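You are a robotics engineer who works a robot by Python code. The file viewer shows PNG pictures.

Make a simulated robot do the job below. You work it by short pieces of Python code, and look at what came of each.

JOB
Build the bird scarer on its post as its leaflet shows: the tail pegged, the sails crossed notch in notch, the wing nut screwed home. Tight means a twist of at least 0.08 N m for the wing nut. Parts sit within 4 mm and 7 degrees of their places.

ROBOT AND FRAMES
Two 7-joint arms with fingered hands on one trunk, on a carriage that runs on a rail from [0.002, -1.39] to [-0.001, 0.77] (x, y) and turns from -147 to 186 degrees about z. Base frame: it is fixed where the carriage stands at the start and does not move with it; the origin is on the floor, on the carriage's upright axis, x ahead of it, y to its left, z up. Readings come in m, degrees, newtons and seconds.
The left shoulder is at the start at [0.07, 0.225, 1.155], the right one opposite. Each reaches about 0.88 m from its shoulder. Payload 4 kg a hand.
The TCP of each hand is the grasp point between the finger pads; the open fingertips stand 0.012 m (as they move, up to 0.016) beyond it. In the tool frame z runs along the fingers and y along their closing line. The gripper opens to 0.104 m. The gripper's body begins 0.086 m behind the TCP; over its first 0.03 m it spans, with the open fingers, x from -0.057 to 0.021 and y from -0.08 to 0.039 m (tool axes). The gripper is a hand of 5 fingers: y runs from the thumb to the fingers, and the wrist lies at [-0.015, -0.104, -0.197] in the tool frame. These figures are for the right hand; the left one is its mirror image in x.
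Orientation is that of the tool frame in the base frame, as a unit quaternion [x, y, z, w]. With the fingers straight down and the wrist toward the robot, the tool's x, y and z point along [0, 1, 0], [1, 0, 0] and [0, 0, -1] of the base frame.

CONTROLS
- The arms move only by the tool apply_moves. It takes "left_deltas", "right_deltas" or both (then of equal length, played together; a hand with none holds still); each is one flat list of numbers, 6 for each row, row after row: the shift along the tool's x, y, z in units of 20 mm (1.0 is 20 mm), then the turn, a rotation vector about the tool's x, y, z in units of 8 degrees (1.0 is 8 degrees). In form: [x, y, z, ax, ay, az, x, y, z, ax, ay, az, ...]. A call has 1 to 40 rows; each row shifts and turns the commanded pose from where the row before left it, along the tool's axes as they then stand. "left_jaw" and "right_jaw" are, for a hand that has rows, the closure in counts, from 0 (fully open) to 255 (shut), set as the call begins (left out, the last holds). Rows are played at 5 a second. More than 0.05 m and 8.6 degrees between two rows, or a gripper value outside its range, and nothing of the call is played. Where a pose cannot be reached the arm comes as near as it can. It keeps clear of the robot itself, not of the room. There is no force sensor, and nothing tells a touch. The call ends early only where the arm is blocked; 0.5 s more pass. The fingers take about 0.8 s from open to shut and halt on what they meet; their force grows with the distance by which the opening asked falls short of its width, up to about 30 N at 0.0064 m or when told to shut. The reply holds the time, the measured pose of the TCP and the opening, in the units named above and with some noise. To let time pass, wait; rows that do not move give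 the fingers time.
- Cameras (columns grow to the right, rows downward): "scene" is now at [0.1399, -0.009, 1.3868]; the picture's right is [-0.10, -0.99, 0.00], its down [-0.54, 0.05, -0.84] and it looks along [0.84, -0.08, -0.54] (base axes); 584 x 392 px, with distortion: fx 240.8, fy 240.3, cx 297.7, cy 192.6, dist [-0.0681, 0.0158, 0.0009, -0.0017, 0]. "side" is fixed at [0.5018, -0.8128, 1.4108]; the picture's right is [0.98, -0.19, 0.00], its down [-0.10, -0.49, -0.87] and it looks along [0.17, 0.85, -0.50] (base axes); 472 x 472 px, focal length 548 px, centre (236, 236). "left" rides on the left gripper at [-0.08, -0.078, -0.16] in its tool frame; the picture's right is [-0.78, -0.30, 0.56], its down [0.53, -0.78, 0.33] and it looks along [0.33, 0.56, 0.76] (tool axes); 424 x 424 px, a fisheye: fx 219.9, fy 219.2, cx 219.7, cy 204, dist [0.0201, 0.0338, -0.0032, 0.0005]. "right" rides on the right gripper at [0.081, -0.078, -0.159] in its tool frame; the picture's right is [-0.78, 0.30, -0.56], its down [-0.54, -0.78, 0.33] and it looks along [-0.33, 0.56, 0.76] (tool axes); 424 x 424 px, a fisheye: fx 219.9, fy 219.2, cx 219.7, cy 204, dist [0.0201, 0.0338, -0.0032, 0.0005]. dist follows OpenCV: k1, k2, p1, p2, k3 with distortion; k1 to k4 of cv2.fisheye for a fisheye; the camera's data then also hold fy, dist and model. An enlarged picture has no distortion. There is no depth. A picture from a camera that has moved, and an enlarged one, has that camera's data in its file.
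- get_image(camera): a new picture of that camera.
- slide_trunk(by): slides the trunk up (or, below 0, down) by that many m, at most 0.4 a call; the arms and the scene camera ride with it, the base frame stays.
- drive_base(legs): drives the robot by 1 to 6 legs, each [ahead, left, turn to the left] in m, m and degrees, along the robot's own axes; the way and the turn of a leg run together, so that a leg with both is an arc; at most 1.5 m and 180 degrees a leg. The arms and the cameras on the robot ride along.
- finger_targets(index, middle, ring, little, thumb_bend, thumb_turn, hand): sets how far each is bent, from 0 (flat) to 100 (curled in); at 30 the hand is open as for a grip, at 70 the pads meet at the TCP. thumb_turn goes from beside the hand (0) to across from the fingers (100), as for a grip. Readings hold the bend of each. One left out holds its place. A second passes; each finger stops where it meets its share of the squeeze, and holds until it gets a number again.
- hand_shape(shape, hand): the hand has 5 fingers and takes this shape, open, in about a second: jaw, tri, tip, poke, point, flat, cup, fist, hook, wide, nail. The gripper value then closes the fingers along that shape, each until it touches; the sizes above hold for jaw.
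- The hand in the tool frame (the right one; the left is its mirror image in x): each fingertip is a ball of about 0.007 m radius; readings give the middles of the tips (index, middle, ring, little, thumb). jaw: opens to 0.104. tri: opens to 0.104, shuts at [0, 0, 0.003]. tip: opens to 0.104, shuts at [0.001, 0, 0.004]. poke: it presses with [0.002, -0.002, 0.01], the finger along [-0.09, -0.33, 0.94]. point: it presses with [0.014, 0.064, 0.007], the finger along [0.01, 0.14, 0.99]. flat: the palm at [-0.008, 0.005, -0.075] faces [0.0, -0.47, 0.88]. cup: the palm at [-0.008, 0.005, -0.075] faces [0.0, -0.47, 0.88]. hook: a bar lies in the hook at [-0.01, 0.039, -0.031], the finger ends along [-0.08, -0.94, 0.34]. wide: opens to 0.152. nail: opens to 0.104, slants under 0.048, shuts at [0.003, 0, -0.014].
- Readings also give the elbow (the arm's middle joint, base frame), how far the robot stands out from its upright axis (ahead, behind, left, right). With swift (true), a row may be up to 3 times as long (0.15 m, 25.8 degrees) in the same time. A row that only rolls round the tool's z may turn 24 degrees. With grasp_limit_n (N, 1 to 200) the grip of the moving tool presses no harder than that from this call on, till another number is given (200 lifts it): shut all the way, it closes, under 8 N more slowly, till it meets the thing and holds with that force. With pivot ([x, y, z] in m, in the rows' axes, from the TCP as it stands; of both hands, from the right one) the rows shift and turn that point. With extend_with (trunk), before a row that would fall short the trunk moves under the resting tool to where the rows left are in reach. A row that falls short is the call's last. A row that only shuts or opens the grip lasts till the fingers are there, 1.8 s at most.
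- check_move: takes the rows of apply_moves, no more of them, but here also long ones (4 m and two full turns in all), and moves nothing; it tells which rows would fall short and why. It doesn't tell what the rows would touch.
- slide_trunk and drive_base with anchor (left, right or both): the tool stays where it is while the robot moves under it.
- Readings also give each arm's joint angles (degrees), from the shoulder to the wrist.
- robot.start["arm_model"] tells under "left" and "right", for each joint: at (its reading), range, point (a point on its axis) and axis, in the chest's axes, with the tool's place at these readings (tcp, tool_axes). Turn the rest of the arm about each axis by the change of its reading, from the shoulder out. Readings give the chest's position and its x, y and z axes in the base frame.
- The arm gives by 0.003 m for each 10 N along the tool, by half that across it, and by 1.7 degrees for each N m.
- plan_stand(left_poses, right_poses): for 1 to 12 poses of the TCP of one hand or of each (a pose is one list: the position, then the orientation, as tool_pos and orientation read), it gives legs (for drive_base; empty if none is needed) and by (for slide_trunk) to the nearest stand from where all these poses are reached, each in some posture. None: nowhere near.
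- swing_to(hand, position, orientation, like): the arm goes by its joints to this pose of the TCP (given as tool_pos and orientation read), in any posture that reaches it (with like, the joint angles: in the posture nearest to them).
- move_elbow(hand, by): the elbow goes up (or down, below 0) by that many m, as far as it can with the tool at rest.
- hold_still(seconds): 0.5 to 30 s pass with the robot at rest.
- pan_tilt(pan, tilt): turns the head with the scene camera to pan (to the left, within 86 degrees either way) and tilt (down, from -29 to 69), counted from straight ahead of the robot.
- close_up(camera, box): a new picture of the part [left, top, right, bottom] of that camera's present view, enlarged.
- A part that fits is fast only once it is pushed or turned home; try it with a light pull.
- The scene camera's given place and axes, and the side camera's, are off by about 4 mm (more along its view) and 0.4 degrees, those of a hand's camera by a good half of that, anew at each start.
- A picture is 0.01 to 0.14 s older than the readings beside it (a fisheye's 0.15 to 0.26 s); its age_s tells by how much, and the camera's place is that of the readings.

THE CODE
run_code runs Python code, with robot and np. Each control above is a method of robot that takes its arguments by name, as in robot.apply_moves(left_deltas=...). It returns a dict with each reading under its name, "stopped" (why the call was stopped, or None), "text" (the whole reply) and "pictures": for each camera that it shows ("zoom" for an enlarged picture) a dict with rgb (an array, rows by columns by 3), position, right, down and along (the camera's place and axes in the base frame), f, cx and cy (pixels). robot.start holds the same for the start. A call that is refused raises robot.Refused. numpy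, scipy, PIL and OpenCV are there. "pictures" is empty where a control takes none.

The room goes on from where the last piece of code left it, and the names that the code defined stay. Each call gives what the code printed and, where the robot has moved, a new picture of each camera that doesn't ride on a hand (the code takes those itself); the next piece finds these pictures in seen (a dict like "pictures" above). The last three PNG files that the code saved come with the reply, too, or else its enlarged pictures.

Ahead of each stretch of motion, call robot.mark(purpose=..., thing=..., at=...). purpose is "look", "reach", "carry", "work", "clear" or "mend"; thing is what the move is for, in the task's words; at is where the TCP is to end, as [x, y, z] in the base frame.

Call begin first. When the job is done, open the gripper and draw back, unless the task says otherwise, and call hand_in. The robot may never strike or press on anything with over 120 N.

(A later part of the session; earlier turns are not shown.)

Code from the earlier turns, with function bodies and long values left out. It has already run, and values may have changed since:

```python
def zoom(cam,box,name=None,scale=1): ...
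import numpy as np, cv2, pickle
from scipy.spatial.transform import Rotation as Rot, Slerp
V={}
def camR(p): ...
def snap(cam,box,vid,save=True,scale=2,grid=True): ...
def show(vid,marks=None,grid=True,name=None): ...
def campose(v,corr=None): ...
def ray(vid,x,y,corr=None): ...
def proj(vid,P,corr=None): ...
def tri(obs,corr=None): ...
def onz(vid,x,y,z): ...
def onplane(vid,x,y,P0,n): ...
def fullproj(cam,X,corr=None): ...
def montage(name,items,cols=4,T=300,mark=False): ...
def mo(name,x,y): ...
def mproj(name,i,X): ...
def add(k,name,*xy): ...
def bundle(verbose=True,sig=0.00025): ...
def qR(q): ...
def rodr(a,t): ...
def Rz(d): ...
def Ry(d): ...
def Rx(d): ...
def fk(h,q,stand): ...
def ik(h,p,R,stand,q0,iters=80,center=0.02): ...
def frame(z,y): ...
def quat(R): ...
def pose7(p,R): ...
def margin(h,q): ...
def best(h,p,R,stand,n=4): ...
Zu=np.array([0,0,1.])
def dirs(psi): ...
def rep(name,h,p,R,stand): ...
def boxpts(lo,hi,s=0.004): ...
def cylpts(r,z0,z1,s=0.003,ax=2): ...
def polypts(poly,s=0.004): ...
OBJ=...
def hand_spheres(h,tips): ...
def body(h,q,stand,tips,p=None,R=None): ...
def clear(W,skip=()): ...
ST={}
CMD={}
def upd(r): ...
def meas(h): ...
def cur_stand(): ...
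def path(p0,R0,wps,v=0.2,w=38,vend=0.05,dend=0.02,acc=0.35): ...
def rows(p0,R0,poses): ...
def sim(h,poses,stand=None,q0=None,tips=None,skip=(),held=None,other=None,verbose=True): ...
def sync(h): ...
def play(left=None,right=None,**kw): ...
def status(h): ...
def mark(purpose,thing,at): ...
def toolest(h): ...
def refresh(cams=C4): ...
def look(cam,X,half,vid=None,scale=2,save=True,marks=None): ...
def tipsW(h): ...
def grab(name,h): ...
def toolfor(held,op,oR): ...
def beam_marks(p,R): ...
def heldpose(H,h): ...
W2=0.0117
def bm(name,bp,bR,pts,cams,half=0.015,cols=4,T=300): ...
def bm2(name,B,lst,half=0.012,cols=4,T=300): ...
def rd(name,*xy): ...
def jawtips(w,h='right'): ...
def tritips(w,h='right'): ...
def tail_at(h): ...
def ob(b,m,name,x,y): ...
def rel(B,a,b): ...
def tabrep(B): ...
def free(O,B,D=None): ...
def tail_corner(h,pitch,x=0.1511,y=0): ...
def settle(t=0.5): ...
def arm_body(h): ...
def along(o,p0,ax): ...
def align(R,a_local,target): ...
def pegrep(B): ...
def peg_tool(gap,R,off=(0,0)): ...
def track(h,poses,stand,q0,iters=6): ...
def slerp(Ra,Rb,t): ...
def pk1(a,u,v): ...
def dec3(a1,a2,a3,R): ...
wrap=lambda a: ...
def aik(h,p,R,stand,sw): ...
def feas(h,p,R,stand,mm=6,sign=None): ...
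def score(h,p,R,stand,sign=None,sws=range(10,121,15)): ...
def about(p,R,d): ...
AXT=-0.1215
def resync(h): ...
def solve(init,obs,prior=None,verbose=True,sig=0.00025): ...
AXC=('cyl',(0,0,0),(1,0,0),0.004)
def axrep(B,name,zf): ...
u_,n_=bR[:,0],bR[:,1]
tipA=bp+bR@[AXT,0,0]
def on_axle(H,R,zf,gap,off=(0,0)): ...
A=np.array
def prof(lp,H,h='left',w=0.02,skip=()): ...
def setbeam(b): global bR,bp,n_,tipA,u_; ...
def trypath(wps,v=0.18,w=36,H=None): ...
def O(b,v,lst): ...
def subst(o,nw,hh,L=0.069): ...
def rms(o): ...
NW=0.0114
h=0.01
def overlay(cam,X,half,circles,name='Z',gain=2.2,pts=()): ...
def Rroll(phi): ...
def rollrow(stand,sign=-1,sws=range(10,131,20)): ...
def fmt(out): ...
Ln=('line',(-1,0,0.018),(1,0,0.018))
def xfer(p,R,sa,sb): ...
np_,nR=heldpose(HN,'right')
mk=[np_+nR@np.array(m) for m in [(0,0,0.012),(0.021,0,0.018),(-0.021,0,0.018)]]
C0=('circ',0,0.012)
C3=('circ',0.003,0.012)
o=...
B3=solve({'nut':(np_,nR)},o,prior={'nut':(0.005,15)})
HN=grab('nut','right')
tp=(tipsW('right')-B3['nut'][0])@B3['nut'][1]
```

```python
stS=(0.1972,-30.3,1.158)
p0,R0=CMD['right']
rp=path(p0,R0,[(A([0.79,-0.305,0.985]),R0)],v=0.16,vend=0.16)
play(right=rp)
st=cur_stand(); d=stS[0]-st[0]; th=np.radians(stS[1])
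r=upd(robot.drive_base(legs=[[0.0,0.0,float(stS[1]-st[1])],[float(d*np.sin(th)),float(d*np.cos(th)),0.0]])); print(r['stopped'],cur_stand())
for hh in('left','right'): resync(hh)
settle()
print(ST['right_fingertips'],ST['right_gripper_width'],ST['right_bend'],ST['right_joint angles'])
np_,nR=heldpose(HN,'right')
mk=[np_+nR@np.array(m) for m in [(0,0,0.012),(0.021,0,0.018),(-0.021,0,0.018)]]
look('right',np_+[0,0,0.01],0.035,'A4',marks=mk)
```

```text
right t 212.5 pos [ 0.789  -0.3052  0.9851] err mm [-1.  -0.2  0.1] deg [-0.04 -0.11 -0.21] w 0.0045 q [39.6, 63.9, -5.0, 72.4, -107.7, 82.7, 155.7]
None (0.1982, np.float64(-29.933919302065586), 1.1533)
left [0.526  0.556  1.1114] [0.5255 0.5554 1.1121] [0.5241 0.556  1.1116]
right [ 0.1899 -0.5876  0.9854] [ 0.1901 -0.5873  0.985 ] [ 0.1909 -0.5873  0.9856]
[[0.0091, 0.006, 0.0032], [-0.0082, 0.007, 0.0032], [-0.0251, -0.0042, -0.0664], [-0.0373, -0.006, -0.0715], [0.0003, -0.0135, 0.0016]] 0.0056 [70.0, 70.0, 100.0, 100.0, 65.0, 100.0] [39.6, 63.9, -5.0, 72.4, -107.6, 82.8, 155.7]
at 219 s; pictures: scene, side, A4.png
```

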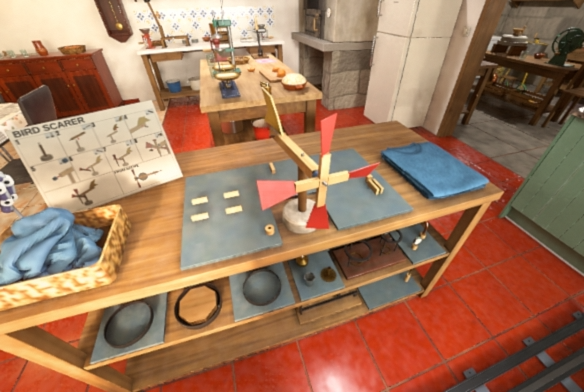

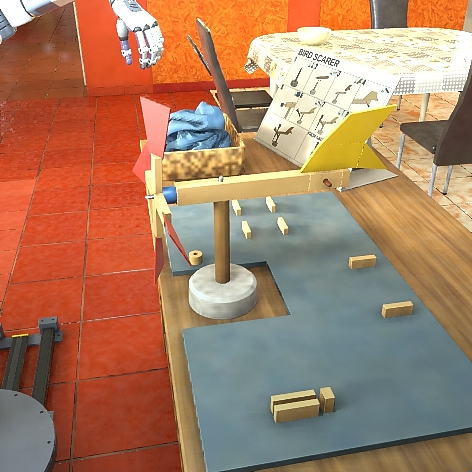

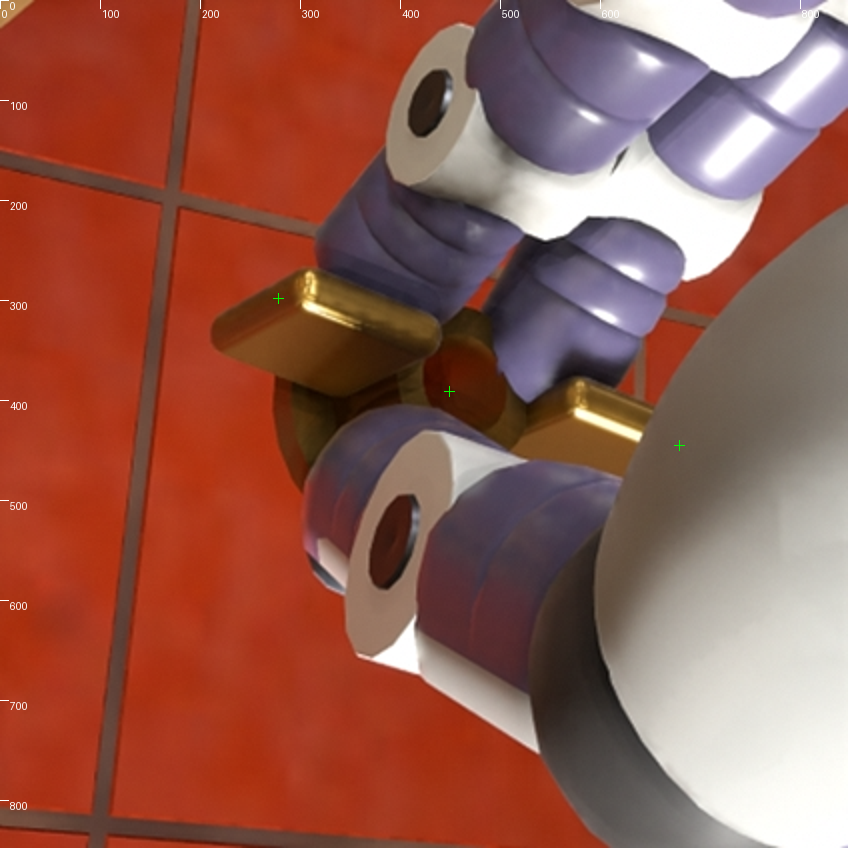

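```python
st=cur_stand(); p0,R0=CMD['right']
PH0=-190
pin_,Rin=on_axle(HN,Rroll(PH0),0.0,0.012); print(pin_,Rin)
qa=np.array(ST['right_joint angles'])
cands=[a for a in aik('right',pin_-u_*0.04,Rin,st,65) if a[1][5]>0]; print([(round(a[0]),a[1].round(0)) for a in cands])
qb=max(cands,key=lambda a:a[0])[1]
wps=[]
for t in np.linspace(0,1,6)[1:]:
    q=qa+(qb-qa)*t; x,Rc,pts,_=fk('right',q,st); wps.append((x,Rc)); print(x.round(3),Rc[:,2].round(2),Rc[:,1].round(2))
wps=wps[:-1]+[(pin_-u_*0.03-n_*0.005,Rin),(pin_,Rin)]
rp=path(p0,R0,wps,v=0.2,w=38)
sim('right',rp,tips=ST['right_fingertips'],held=HN,other=arm_body('left'))
print(robot.check_move(right_deltas=rows(p0,R0,rp))['text'].split('\n')[0])
c=pin_+Rin@HN[1]
seq=rp[::2]+[(pin_,Rin)]+[(c-rodr(u_,np.radians(a))@Rin@HN[1],rodr(u_,np.radians(a))@Rin) for a in range(15,361,15)]
print(len(rp[::2])+1,len(seq),robot.check_move(right_deltas=rows(p0,R0,seq))['text'].split('\n')[0])
```

```text
[ 0.4796 -0.0501  1.04  ] [[ 0.1598 -0.0848  0.9835]
 [-0.9722 -0.1864  0.1419]
 [ 0.1713 -0.9788 -0.1122]]
[(12, array([  65.,   31.,  -63.,  132., -139.,   90.,   42.])), (-49, array([-115.,  149.,  117.,  132., -139.,   90.,   42.]))]
[ 0.273 -0.523  0.969] [-0.05 -0.38 -0.93] [ 0.96  0.25 -0.15]
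[ 0.354 -0.44   0.975] [ 0.19 -0.66 -0.73] [ 0.65  0.64 -0.42]
[ 0.42  -0.331  0.996] [ 0.58 -0.67 -0.46] [ 0.2   0.67 -0.72]
[ 0.454 -0.197  1.022] [ 0.91 -0.36 -0.23] [-0.11  0.32 -0.94]
[ 0.44  -0.055  1.042] [ 0.98  0.14 -0.11] [-0.08 -0.19 -0.98]
right 33 rows; ik err 0.0000 margin (np.float64(13.966570363860086), 29, array([  81.,   35.,  -79.,  130., -134.,   78.,   52.])) end q [  83.   31.  -81.  124. -134.   76.   52.] elbow [ 0.13  -0.317  1.118]
  clear: {'beam': (20, 32, 23), 'spacer': (43, 32, 23), 's1': (31, 32, 52), 's2': (31, 32, 23), 'held-beam': (13, 32, 18), 'held-spacer': (36, 32, 3), 'held-s1': (25, 32, 5), 'held-s2': (24, 32, 0)}
every row is in reach
Traceback (most recent call last):
  File "code152", line 16, in <module>
    print(len(rp[::2])+1,len(seq),robot.check_move(right_deltas=rows(p0,R0,seq))['text'].split('\n')[0])
                                  ~~~~~~~~~~~~~~~~^^^^^^^^^^^^^^^^^^^^^^^^^^^^^^
Refused: deltas must be a list of 6 to 240 entries
at 219 s; pictures: scene, side
```

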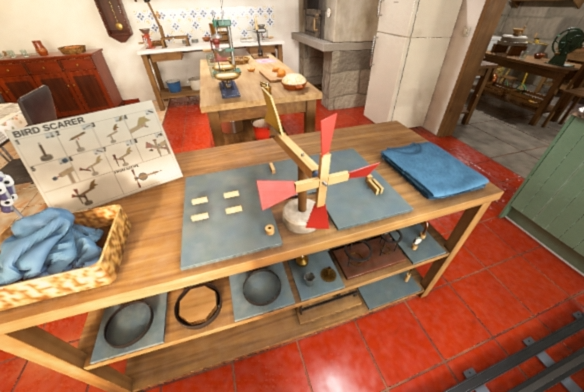

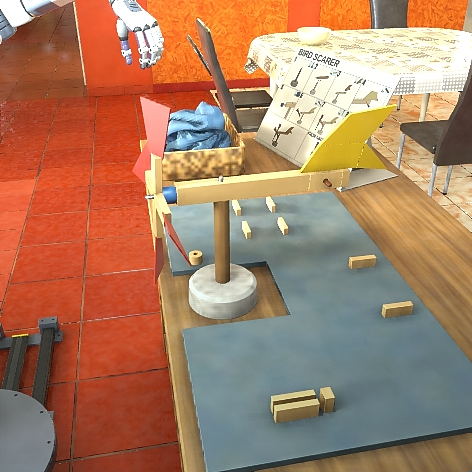

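```python
seq=rp[::3]+[(pin_,Rin)]+[(c+u_*0.014-rodr(u_,np.radians(a))@Rin@HN[1],rodr(u_,np.radians(a))@Rin) for a in range(15,361,15)]
print(len(rp[::3])+1,len(seq),robot.check_move(right_deltas=rows(p0,R0,seq))['text'].split('\n')[0])
rp=path(p0,R0,wps,v=0.22,w=41); print(len(rp))
play(right=rp)
settle()
print(ST['right_fingertips'],ST['right_gripper_width'])
np_,nR=heldpose(HN,'right')
mk=[np_+nR@np.array(m) for m in [(0,0,0.012),(0.021,0,0.018),(-0.021,0,0.018),(0,0,0)]]+[tipA]
cX=np_+u_*0.003
look('right',cX,0.04,'A4',marks=mk); look('side',cX,0.035,'A1',marks=mk); look('scene',cX,0.04,'A2',marks=mk)
```

```text
12 36 every row is in reach
31
right t 225.7 pos [ 0.4813 -0.0503  1.0415] err mm [ 1.7 -0.2  1.5] deg [0.07 0.11 0.04] w 0.0056 q [69.5, 27.4, -66.8, 123.8, -138.4, 84.9, 41.8]
[[0.0091, 0.006, 0.0032], [-0.0082, 0.007, 0.0032], [-0.0251, -0.0042, -0.0664], [-0.0373, -0.006, -0.0715], [0.0015, -0.0133, 0.0028]] 0.0056
at 226 s; pictures: scene, side, A4.png, A1.png, A2.png
```

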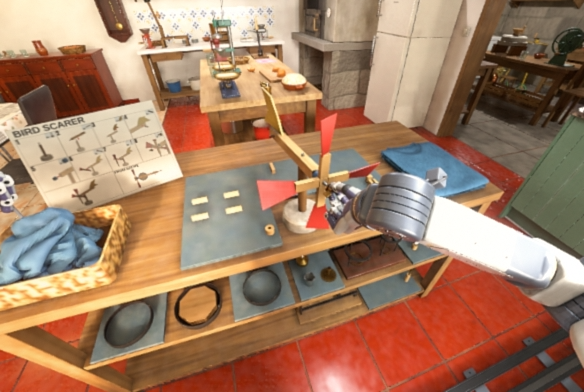

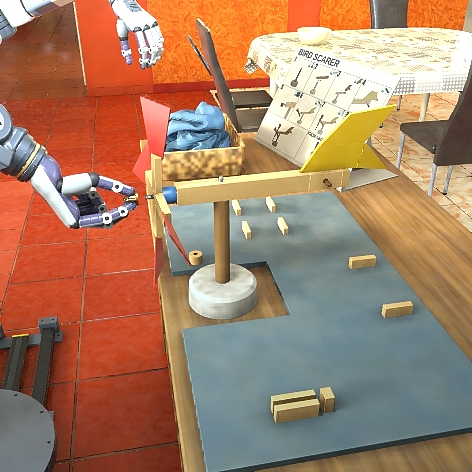

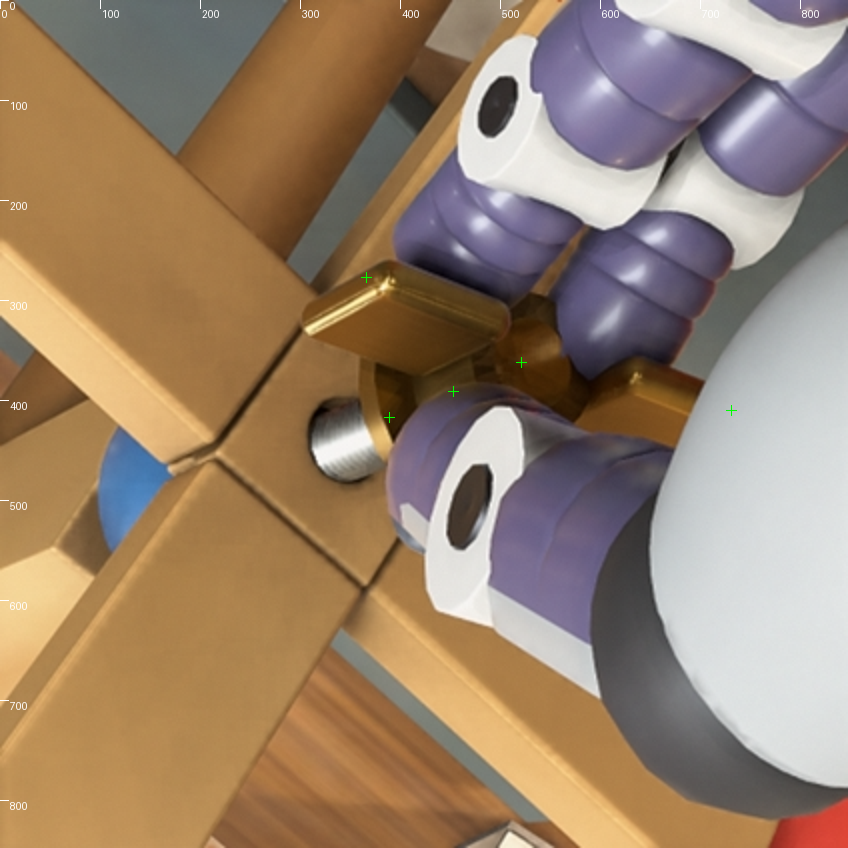

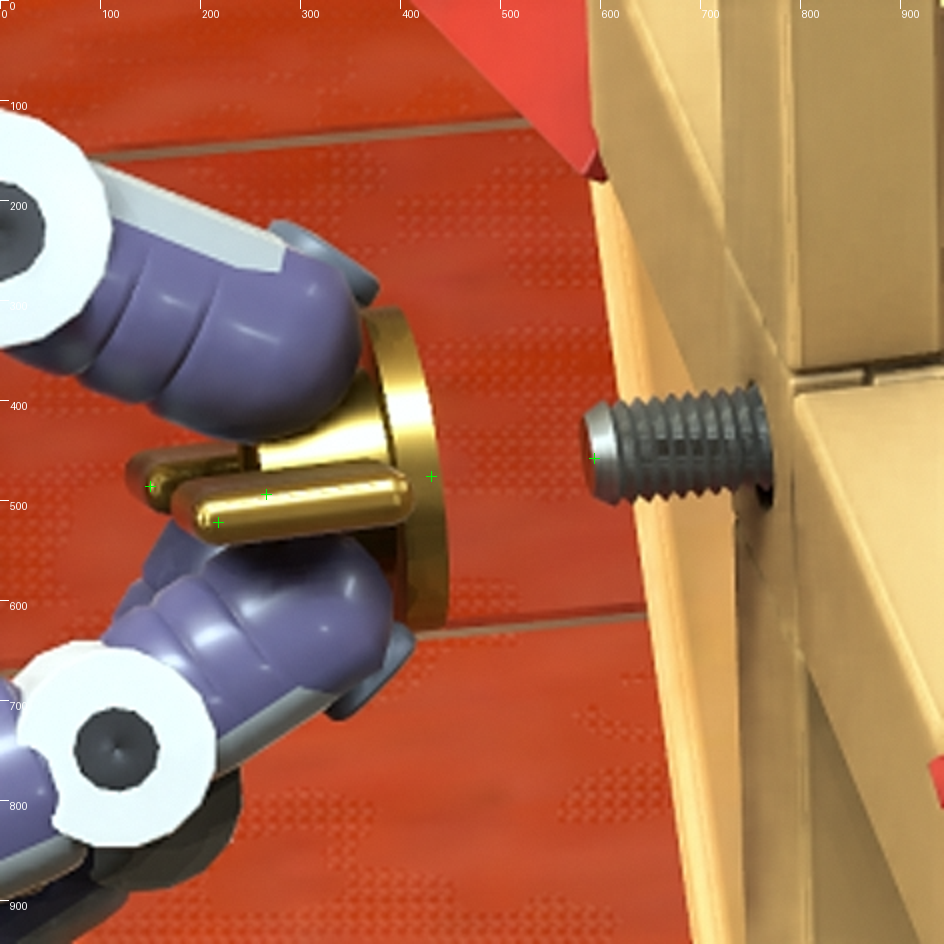

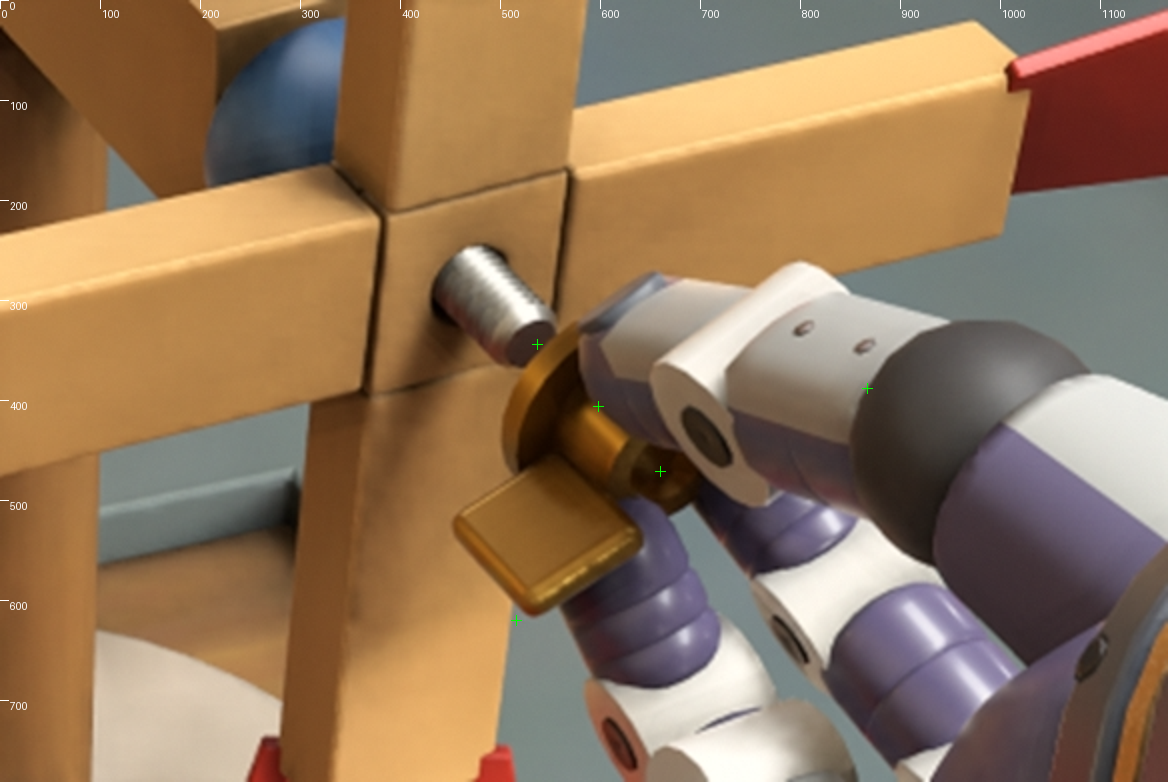

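```python
LA=('line',(-0.0205,0,0),(-0.0205,0,1)); LB=('line',(0.0205,0,0),(0.0205,0,1))
o=O('nut','A1',[(C0,402,311),(C0,430,410),(C0,445,520),(C0,447,618),(C3,386,420),(C3,398,570),(LA,215,517),(LA,395,492),(Ln,180,500),(Ln,140,470)])
o+=O('nut','A4',[((0,0,0.012),534,356),(Ln,400,276),(Ln,495,314),(Ln,647,371),(Ln,695,387),(LA,345,294),(C0,359,400),(C0,369,442),(C3,375,400)])
o+=O('nut','A2',[((0,0,0.012),662,475),(C0,503,425),(C0,530,362),(C0,575,323),(C3,520,440),(C3,546,385),(Ln,550,600),(Ln,630,547),(LB,490,568)])
o+=O('beam','A1',[((AXT,0,0),590,453),(AXC,650,397),(AXC,655,501),(AXC,740,388),(AXC,745,492)])
o+=O('beam','A2',[((AXT,0,0),532,343),(AXC,462,329),(AXC,522,273),((-0.075,W2,0.015),217,28)])
o+=O('beam','A4',[(AXC,350,398),(AXC,370,475),((-0.075,-W2,0.015),54,546)])
o+=O('s2','A4',[((NW,-h,0.006),217,451),((NW,h,0.006),366,586),(('circ',0.006,0.0045),308,440),(('circ',0.006,0.0045),343,483),(('circ',0.006,0.0045),332,399)])
o+=O('s2','A2',[((NW,h,0.006),388,214),((NW,-h,0.006),566,170),((-NW,h,0.006),371,394)])
o+=O('s2','A1',[((NW,-h,0.006),793,371),((NW,-h,-0.006),941,358)])
B={'nut':(np_,nR),'beam':OBJ['beam'][1:],'s2':OBJ['s2'][1:]}
B2=solve(B,o,prior={'beam':(0.0005,0.5),'s2':(0.0007,1),'nut':(0.004,8)})
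axrep(B2,'nut',0.0); axrep(B2,'s2',0.006)
OBJ['nut']=('nut',)+B2['nut']; HN2=grab('nut','right'); print(HN2)
```

```text
res mm [0.02 0.21 0.25 0.04 0.   0.41 0.14 0.19 0.41 0.26 0.18 0.07 0.09 0.04 0.15 0.03 0.08 0.32 0.22 0.79 0.04 0.21 0.12 0.22 0.29 0.43 0.15 0.41 0.2
 0.28 0.1  0.31 0.05 0.1  0.1  0.37 0.42 0.01 0.26 0.21 0.89 0.9  0.21 0.29 0.   0.59 0.65 0.25 0.44 0.72]
 cams {'right': [1.1, -0.2, 0.4], 'scene': [0.1, -0.3, -0.1], 'side': [-0.0, -0.0, 0.0]}
  nut [ 0.4954 -0.0484  1.0411] ypr [ 95.06  22.42 -89.13] d [-1.4 -0.3  0.8] [-0.4  2.8  0.9] sd [0.37 0.21 0.17] [0.6  0.63 0.49]
  beam [ 0.6282 -0.0301  1.035 ] ypr [ 7.17  2.36 -0.26] d [-0.1  0.3 -0.1] [-0.   0.2 -0.1] sd [0.21 0.41 0.39] [0.41 0.21 0.23]
  s2 [ 0.5263 -0.0427  1.0385] ypr [-52.07 -85.66  59.32] d [-0.1  0.6 -0.2] [-0.7 -0.6 -0.5] sd [0.23 0.33 0.22] [0.69 0.66 0.5 ]
face centre - tip (u,n,z) [-12.67  -1.58   0.56] tilt n,z [ 2.4 -1.5]
face centre - tip (u,n,z) [12.74  0.23 -0.71] tilt n,z [-0.2 -0.1]
('nut', array([ 0.0011, -0.0027,  0.0156]), array([[-0.9736,  0.2151, -0.0767],
       [ 0.2085,  0.9742,  0.0861],
       [ 0.0932,  0.0678, -0.9933]]))
at 226 s; pictures: none, as the robot has not moved
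```

```python
HN=HN2; setbeam(B2['beam']); OBJ['s2']=('sail',)+B2['s2']
p0,R0=CMD['right']
p,R=on_axle(HN,R0,0.0,0.002); print((p-p0)*1000,np.degrees(Rot.from_matrix(R@R0.T).as_rotvec()))
play(right=path(p0,R0,[(p-u_*0.004,R),(p,R)],v=0.03,vend=0.02,w=8))
settle()
np_,nR=heldpose(HN,'right')
mk=[np_+nR@np.array(m) for m in [(0,0,0.012),(0.021,0,0.018),(-0.021,0,0.018),(0,0,0)]]+[tipA]
cX=tipA-u_*0.005
look('right',cX,0.03,'A4',marks=mk); look('side',cX,0.03,'A1',marks=mk); look('scene',cX,0.035,'A2',marks=mk)
```

```text
[10.4227  2.2179 -0.5804] [-0.0938  1.5502  2.4393]
right t 227.7 pos [ 0.492  -0.0474  1.0392] err mm [ 2.   0.5 -0.2] deg [ 0.02 -0.39 -0.23] w 0.0056 q [70.1, 26.8, -66.6, 121.4, -136.1, 83.3, 38.7]
at 228 s; pictures: scene, side, A4.png, A1.png, A2.png
```

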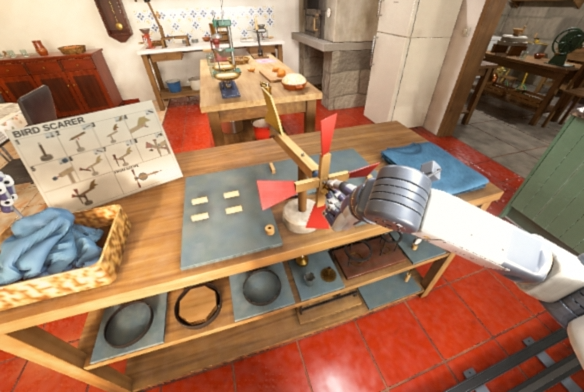

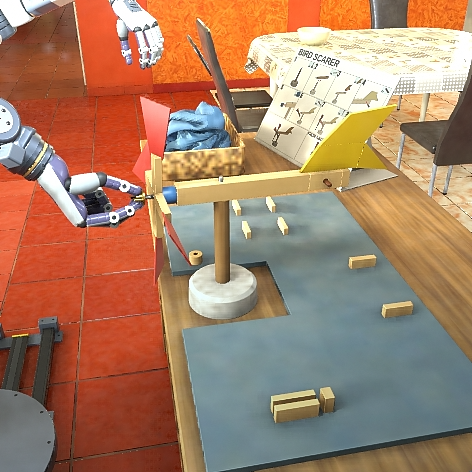

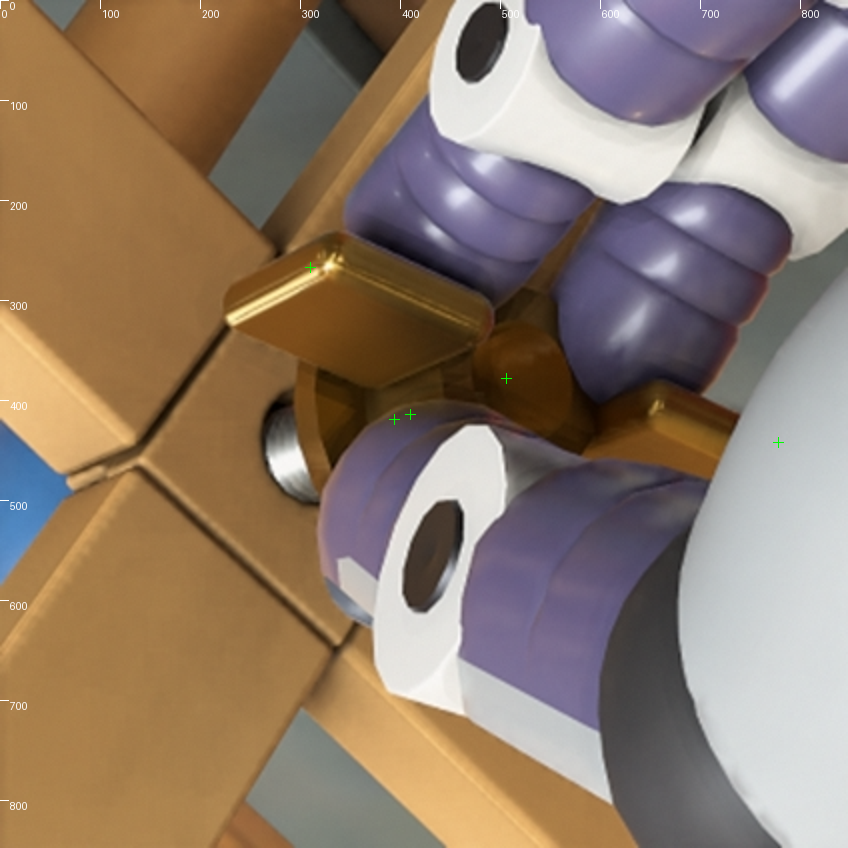

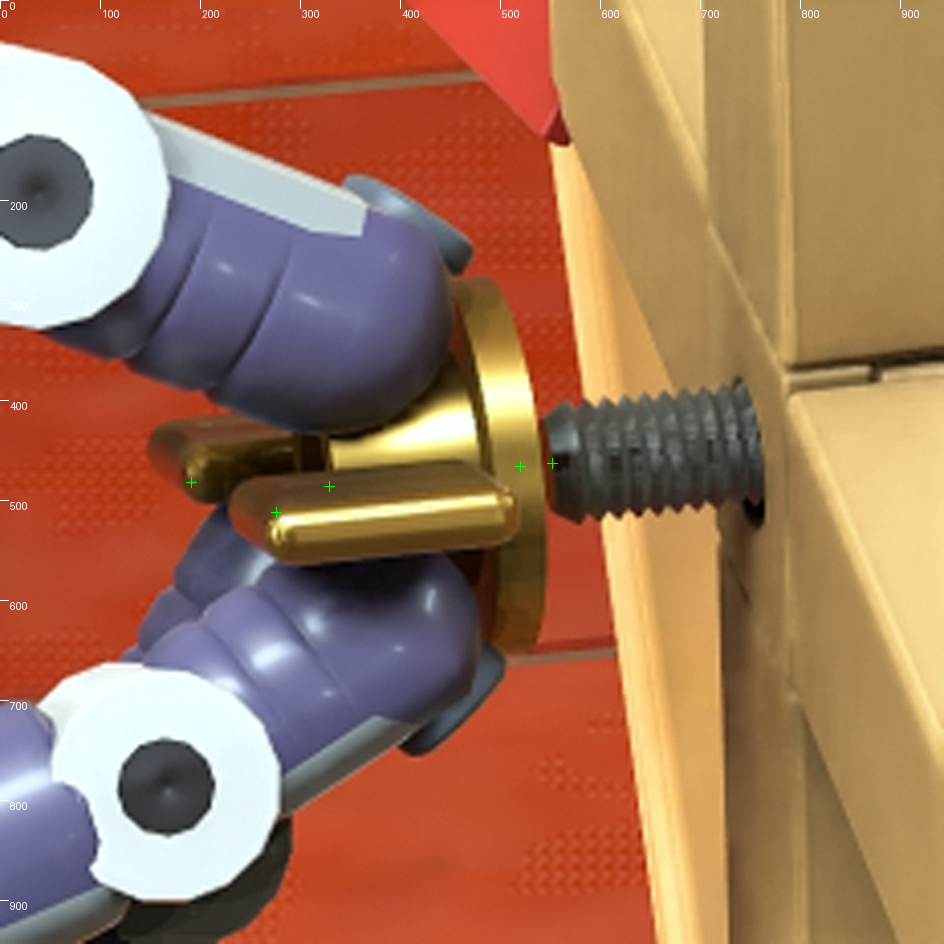

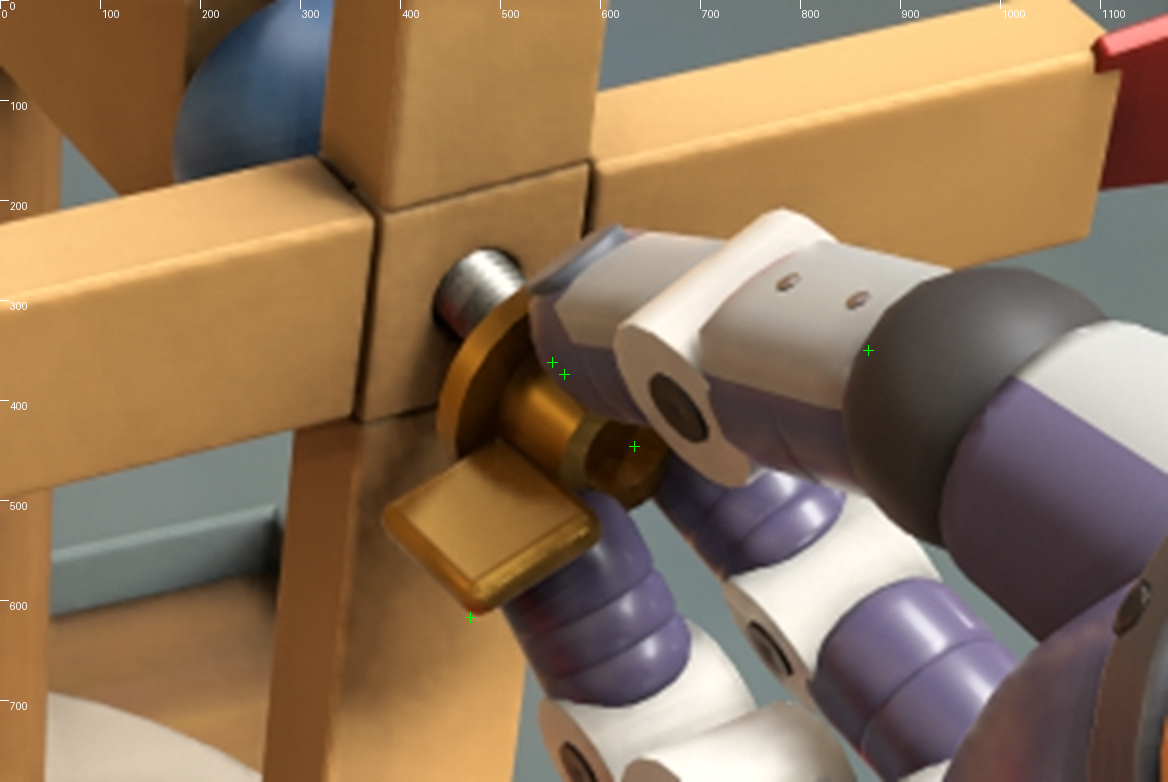

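```python
o=O('nut','A1',[(C0,492,281),(C0,528,400),(C0,545,530),(C0,543,635),(C3,476,410),(C3,497,590),(LA,290,537),(LA,500,512),(Ln,245,505),(Ln,165,448)])
o+=O('nut','A4',[((0,0,0.012),522,378),(Ln,350,252),(Ln,475,305),(Ln,668,394),(Ln,730,420),(LA,275,275),(C0,295,400),(C0,310,475),(C3,316,400)])
o+=O('nut','A2',[((0,0,0.012),625,461),(C0,437,410),(C0,470,333),(C0,520,291),(C3,456,425),(C3,486,360),(Ln,500,598),(Ln,585,540),(LB,425,560)])
o+=O('beam','A1',[(AXC,610,398),(AXC,615,519),(AXC,705,388),(AXC,712,510)])
o+=O('beam','A2',[(AXC,463,335),(AXC,522,272)])
o+=O('s2','A4',[((NW,-h,0.006),140,459),((NW,h,0.006),338,645),(('circ',0.006,0.0045),262,440),(('circ',0.006,0.0045),305,504),(('circ',0.006,0.0045),285,395)])
o+=O('s2','A2',[((NW,h,0.006),382,213),((NW,-h,0.006),587,162),((-NW,h,0.006),362,421)])
o+=O('s2','A1',[((NW,-h,0.006),786,369)])
B={'nut':(np_,nR),'beam':OBJ['beam'][1:],'s2':OBJ['s2'][1:]}
B2=solve(B,o,prior={'beam':(0.0003,0.2),'s2':(0.0003,1),'nut':(0.004,8)})
axrep(B2,'nut',0.0); axrep(B2,'s2',0.006)
```

```text
res mm [0.01 0.01 0.02 0.03 0.3  0.16 0.09 0.2  0.49 0.33 0.36 0.16 0.13 0.15 0.32 0.06 0.05 0.06 0.07 0.62 0.1  0.3  0.05 0.04 0.03 0.35 0.02 0.49 0.2
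 0.22 0.2  0.13 0.14 0.11 0.75 0.84 0.11 0.31 0.08 0.58 0.73 0.18 0.27]
 cams {'right': [0.7, 0.4, 0.1], 'scene': [-0.0, -0.3, -0.1], 'side': [-0.0, -0.0, -0.0]}
  nut [ 0.5048 -0.0445  1.0401] ypr [ 99.62  17.62 -87.93] d [ 1.1 -0.4  0.8] [-1.  -1.6 -4.6] sd [0.31 0.35 0.19] [0.89 0.88 0.65]
  beam [ 0.6282 -0.0302  1.035 ] ypr [ 7.22  2.34 -0.26] d [ 0.  -0.1 -0. ] [-0. -0.  0.] sd [0.3  0.26 0.25] [0.2  0.13 0.15]
  s2 [ 0.5265 -0.0425  1.0386] ypr [-55.33 -85.68  62.93] d [ 0.   0.2 -0.2] [ 0.4 -0.2 -0.1] sd [0.19 0.23 0.2 ] [0.69 0.69 0.49]
face centre - tip (u,n,z) [-2.79  1.3   0.06] tilt n,z [-1.8 -0.4]
face centre - tip (u,n,z) [12.97  0.49 -0.63] tilt n,z [-0.4 -0.4]
at 228 s; pictures: none, as the robot has not moved
```

```python
OBJ['nut']=('nut',)+B2['nut']; Hn=grab('nut','right'); HN=('nut',Hn[1],slerp(HN[2],Hn[2],0.55)); print(HN)
p0,R0=CMD['right']
p,R=on_axle(HN,R0,0.0,-0.003,off=(0.0003,-0.0001)); print((p-p0)*1000,np.degrees(Rot.from_matrix(R@R0.T).as_rotvec()))
play(right=path(p0,R0,[(p-u_*0.0045,R),(p,R)],v=0.012,vend=0.01,w=8))
settle()
np_,nR=heldpose(HN,'right')
B={'nut':(np_,nR),'beam':OBJ['beam'][1:],'s2':OBJ['s2'][1:]}
L5=[('side','beam',(0,0,0.015)),('side','beam',(0.21,-W2,-0.015)),('side','beam',(-0.075,-W2,0.015)),('scene','beam',(0,0,0.015))]
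bm2('M',B,L5,half=0.012)
mk=[np_+nR@np.array(m) for m in [(0,0,0.012),(0.021,0,0.018),(-0.021,0,0.018),(0,0,0)]]+[tipA]
look('side',cX,0.03,'A1',marks=mk); look('scene',cX,0.035,'A2',marks=mk)
```

```text
('nut', array([-0.0001, -0.0028,  0.0149]), array([[-0.9832,  0.1722, -0.06  ],
       [ 0.1662,  0.9817,  0.0925],
       [ 0.0748,  0.081 , -0.9939]]))
[ 5.7841  0.1441 -0.2765] [-0.0651  0.1854 -1.0059]
right t 229.3 pos [ 0.497  -0.0495  1.0403] err mm [ 1.2 -1.8  1.1] deg [ 0.22 -0.18 -0.08] w 0.0052 q [70.4, 25.8, -66.7, 120.0, -136.2, 83.7, 38.9]
at 230 s; pictures: scene, side, M.png, A1.png, A2.png
```

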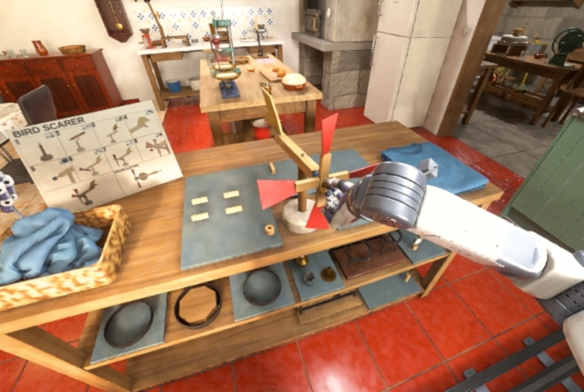

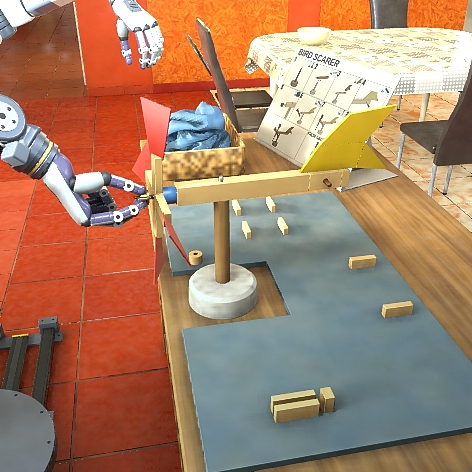

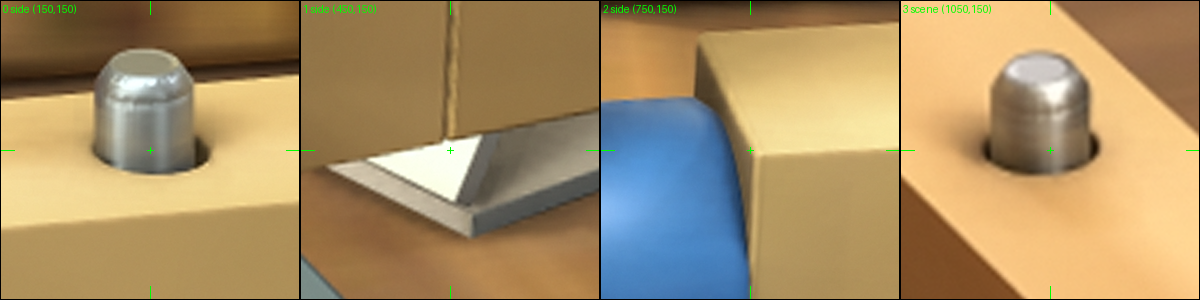

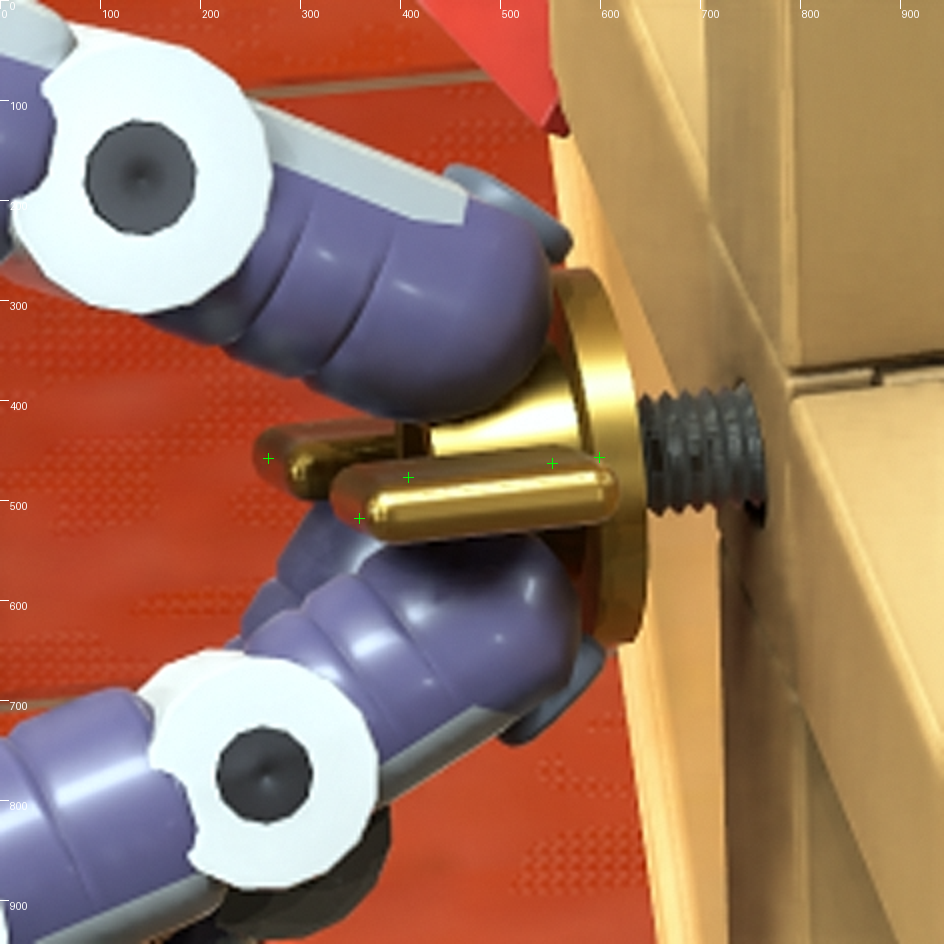

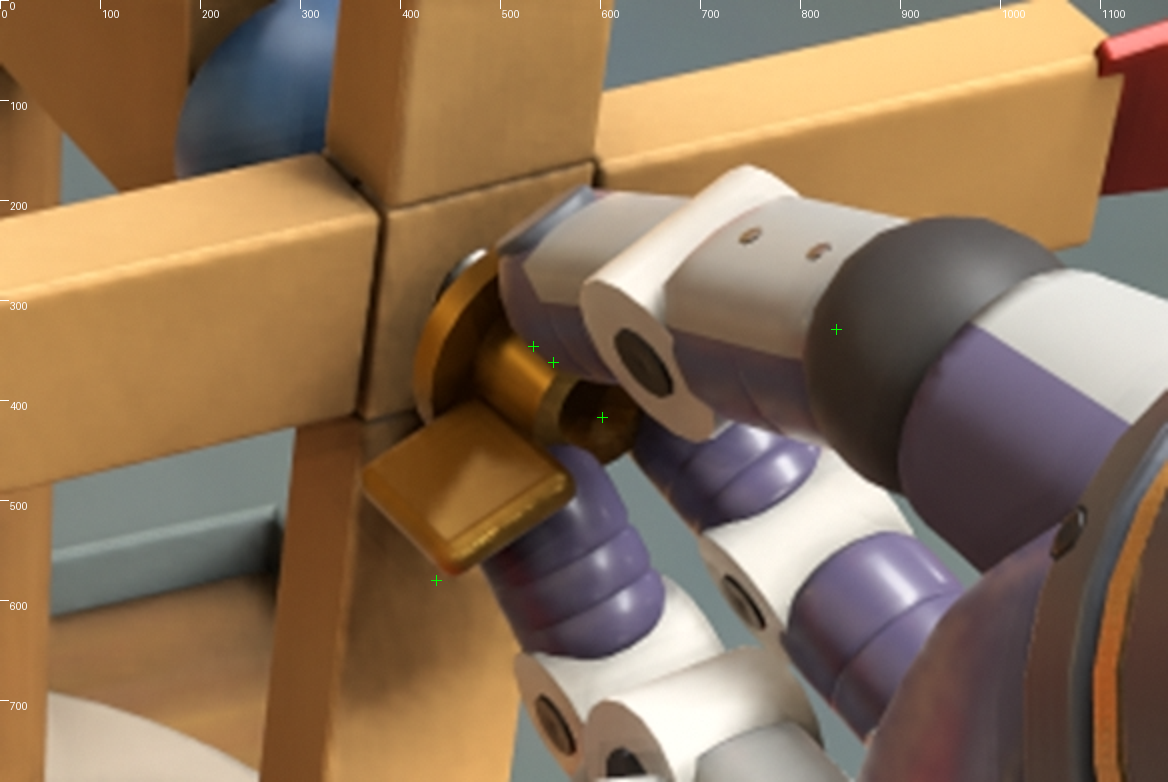

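```python
p0,R0=CMD['right']
play(right=path(p0,R0,[(p0+u_*0.003,R0)],v=0.008,vend=0.008))
settle()
np_,nR=heldpose(HN,'right')
B={'nut':(np_,nR),'beam':OBJ['beam'][1:],'s2':OBJ['s2'][1:]}
bm2('M',B,L5,half=0.012)
mk=[np_+nR@np.array(m) for m in [(0,0,0.012),(0.021,0,0.018),(-0.021,0,0.018),(0,0,0)]]+[tipA]
look('side',cX,0.03,'A1',marks=mk); look('scene',cX,0.035,'A2',marks=mk)
```

```text
right t 230.6 pos [ 0.4993 -0.0481  1.0402] err mm [ 0.5 -0.8  1.2] deg [ 0.22 -0.18 -0.08] w 0.0052 q [70.4, 25.5, -66.7, 119.4, -136.2, 83.5, 38.8]
at 231 s; pictures: scene, side, M.png, A1.png, A2.png
```

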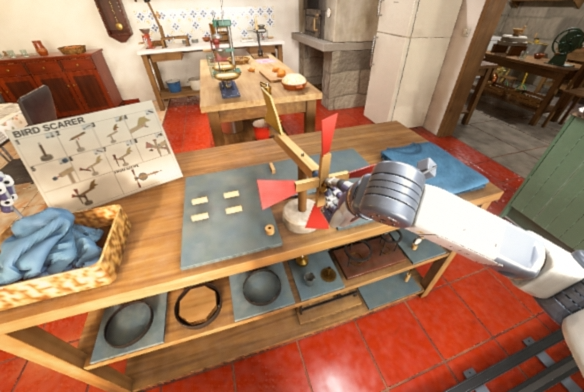

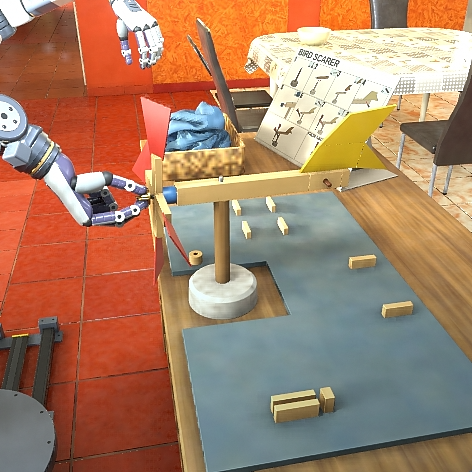

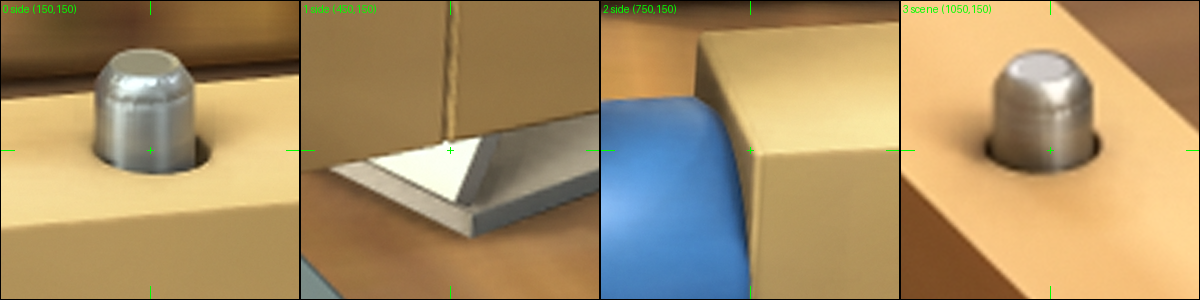

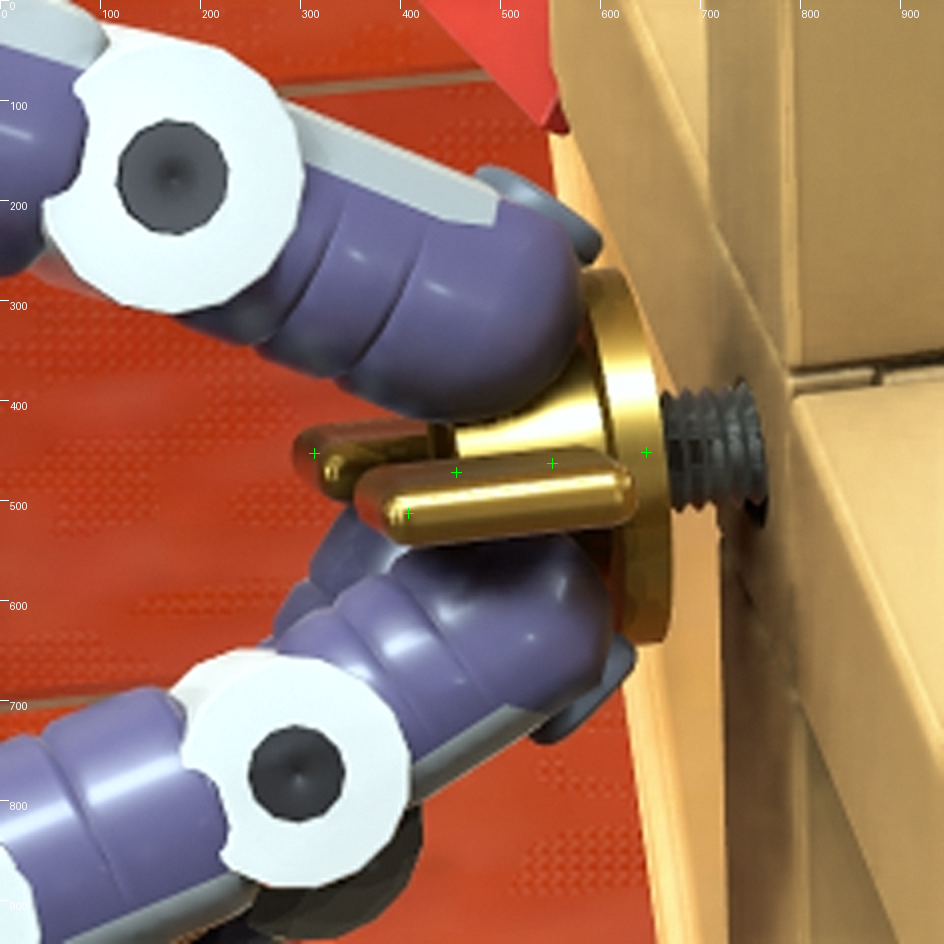

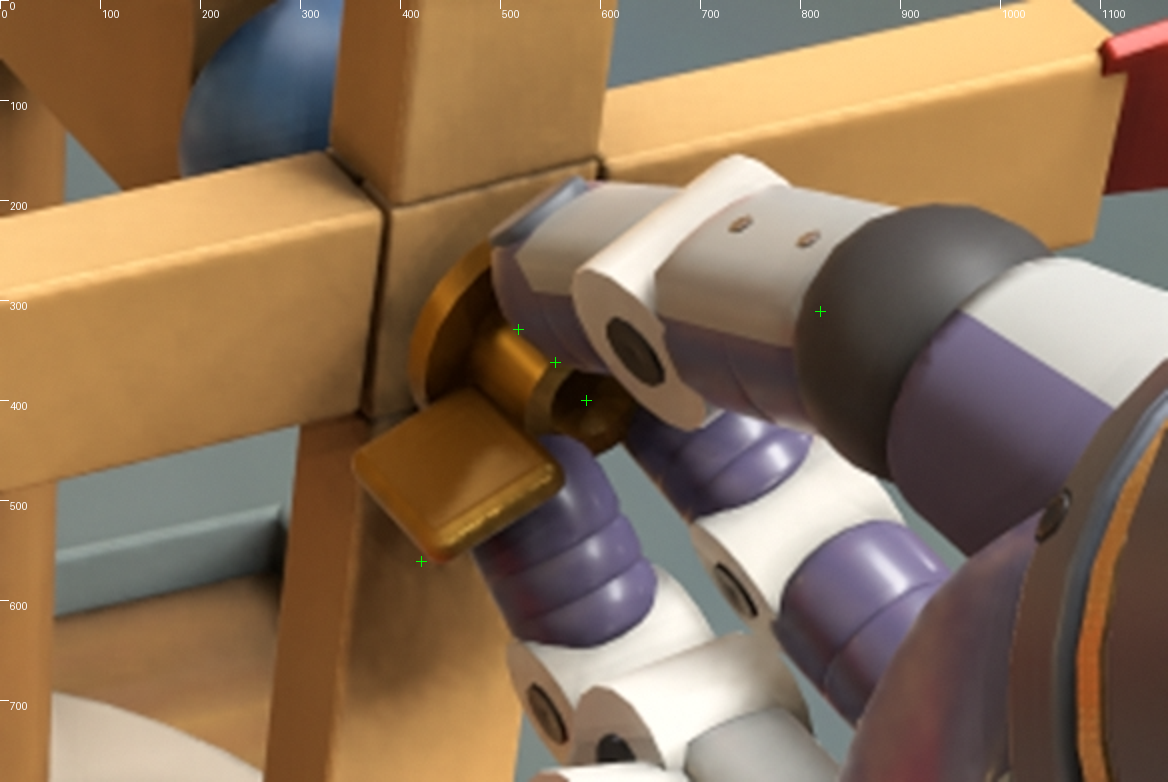

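```python
def stroke(p0,R0,c,ang,adv,step=8.3,ramp=3,dz=0.0):
    n=int(np.ceil(abs(ang)/step))+ramp-1
    w=np.minimum(np.minimum(np.arange(1,n+1),np.arange(n,0,-1))/ramp,1.0); s=np.cumsum(w)/w.sum()
    out=[]
    for t in s:
        Q=rodr(u_,np.radians(ang*t)); out.append((c+Q@(p0-c)+u_*adv*t+Zu*dz*min(1,3*t),Q@R0))
    return out
def views(half=0.03):
    np_,nR=heldpose(HN,'right'); B={'nut':(np_,nR),'beam':OBJ['beam'][1:],'s2':OBJ['s2'][1:]}
    bm2('M',B,L5,half=0.012)
    mk=[np_+nR@np.array(m) for m in [(0,0,0.012),(0.021,0,0.018),(-0.021,0,0.018),(0,0,0)]]
    look('side',cX,half,'A1',marks=mk); look('scene',cX,half*1.167,'A2',marks=mk)
p0,R0=CMD['right']; c=heldpose(HN,'right')[0]
seq=stroke(p0,R0,c,90,0.001,ramp=2,dz=-0.0003); print(len(seq))
mark('work','wing nut',seq[-1][0])
play(right=seq); PH=PH0+90
settle(); print(ST['right_fingertips'])
views()
```

```text
12
right t 233.9 pos [ 0.5002 -0.047   1.0404] err mm [ 0.7 -2.2  1.7] deg [ 0.04 -0.24 -0.17] w 0.0054 q [38.6, 27.1, -36.1, 107.8, -84.6, 46.8, 42.4]
[[0.0091, 0.006, 0.0032], [-0.0085, 0.008, 0.0038], [-0.0251, -0.0042, -0.0664], [-0.0373, -0.006, -0.0715], [0.0002, -0.0126, 0.0029]]
at 235 s; pictures: scene, side, M.png, A1.png, A2.png
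```

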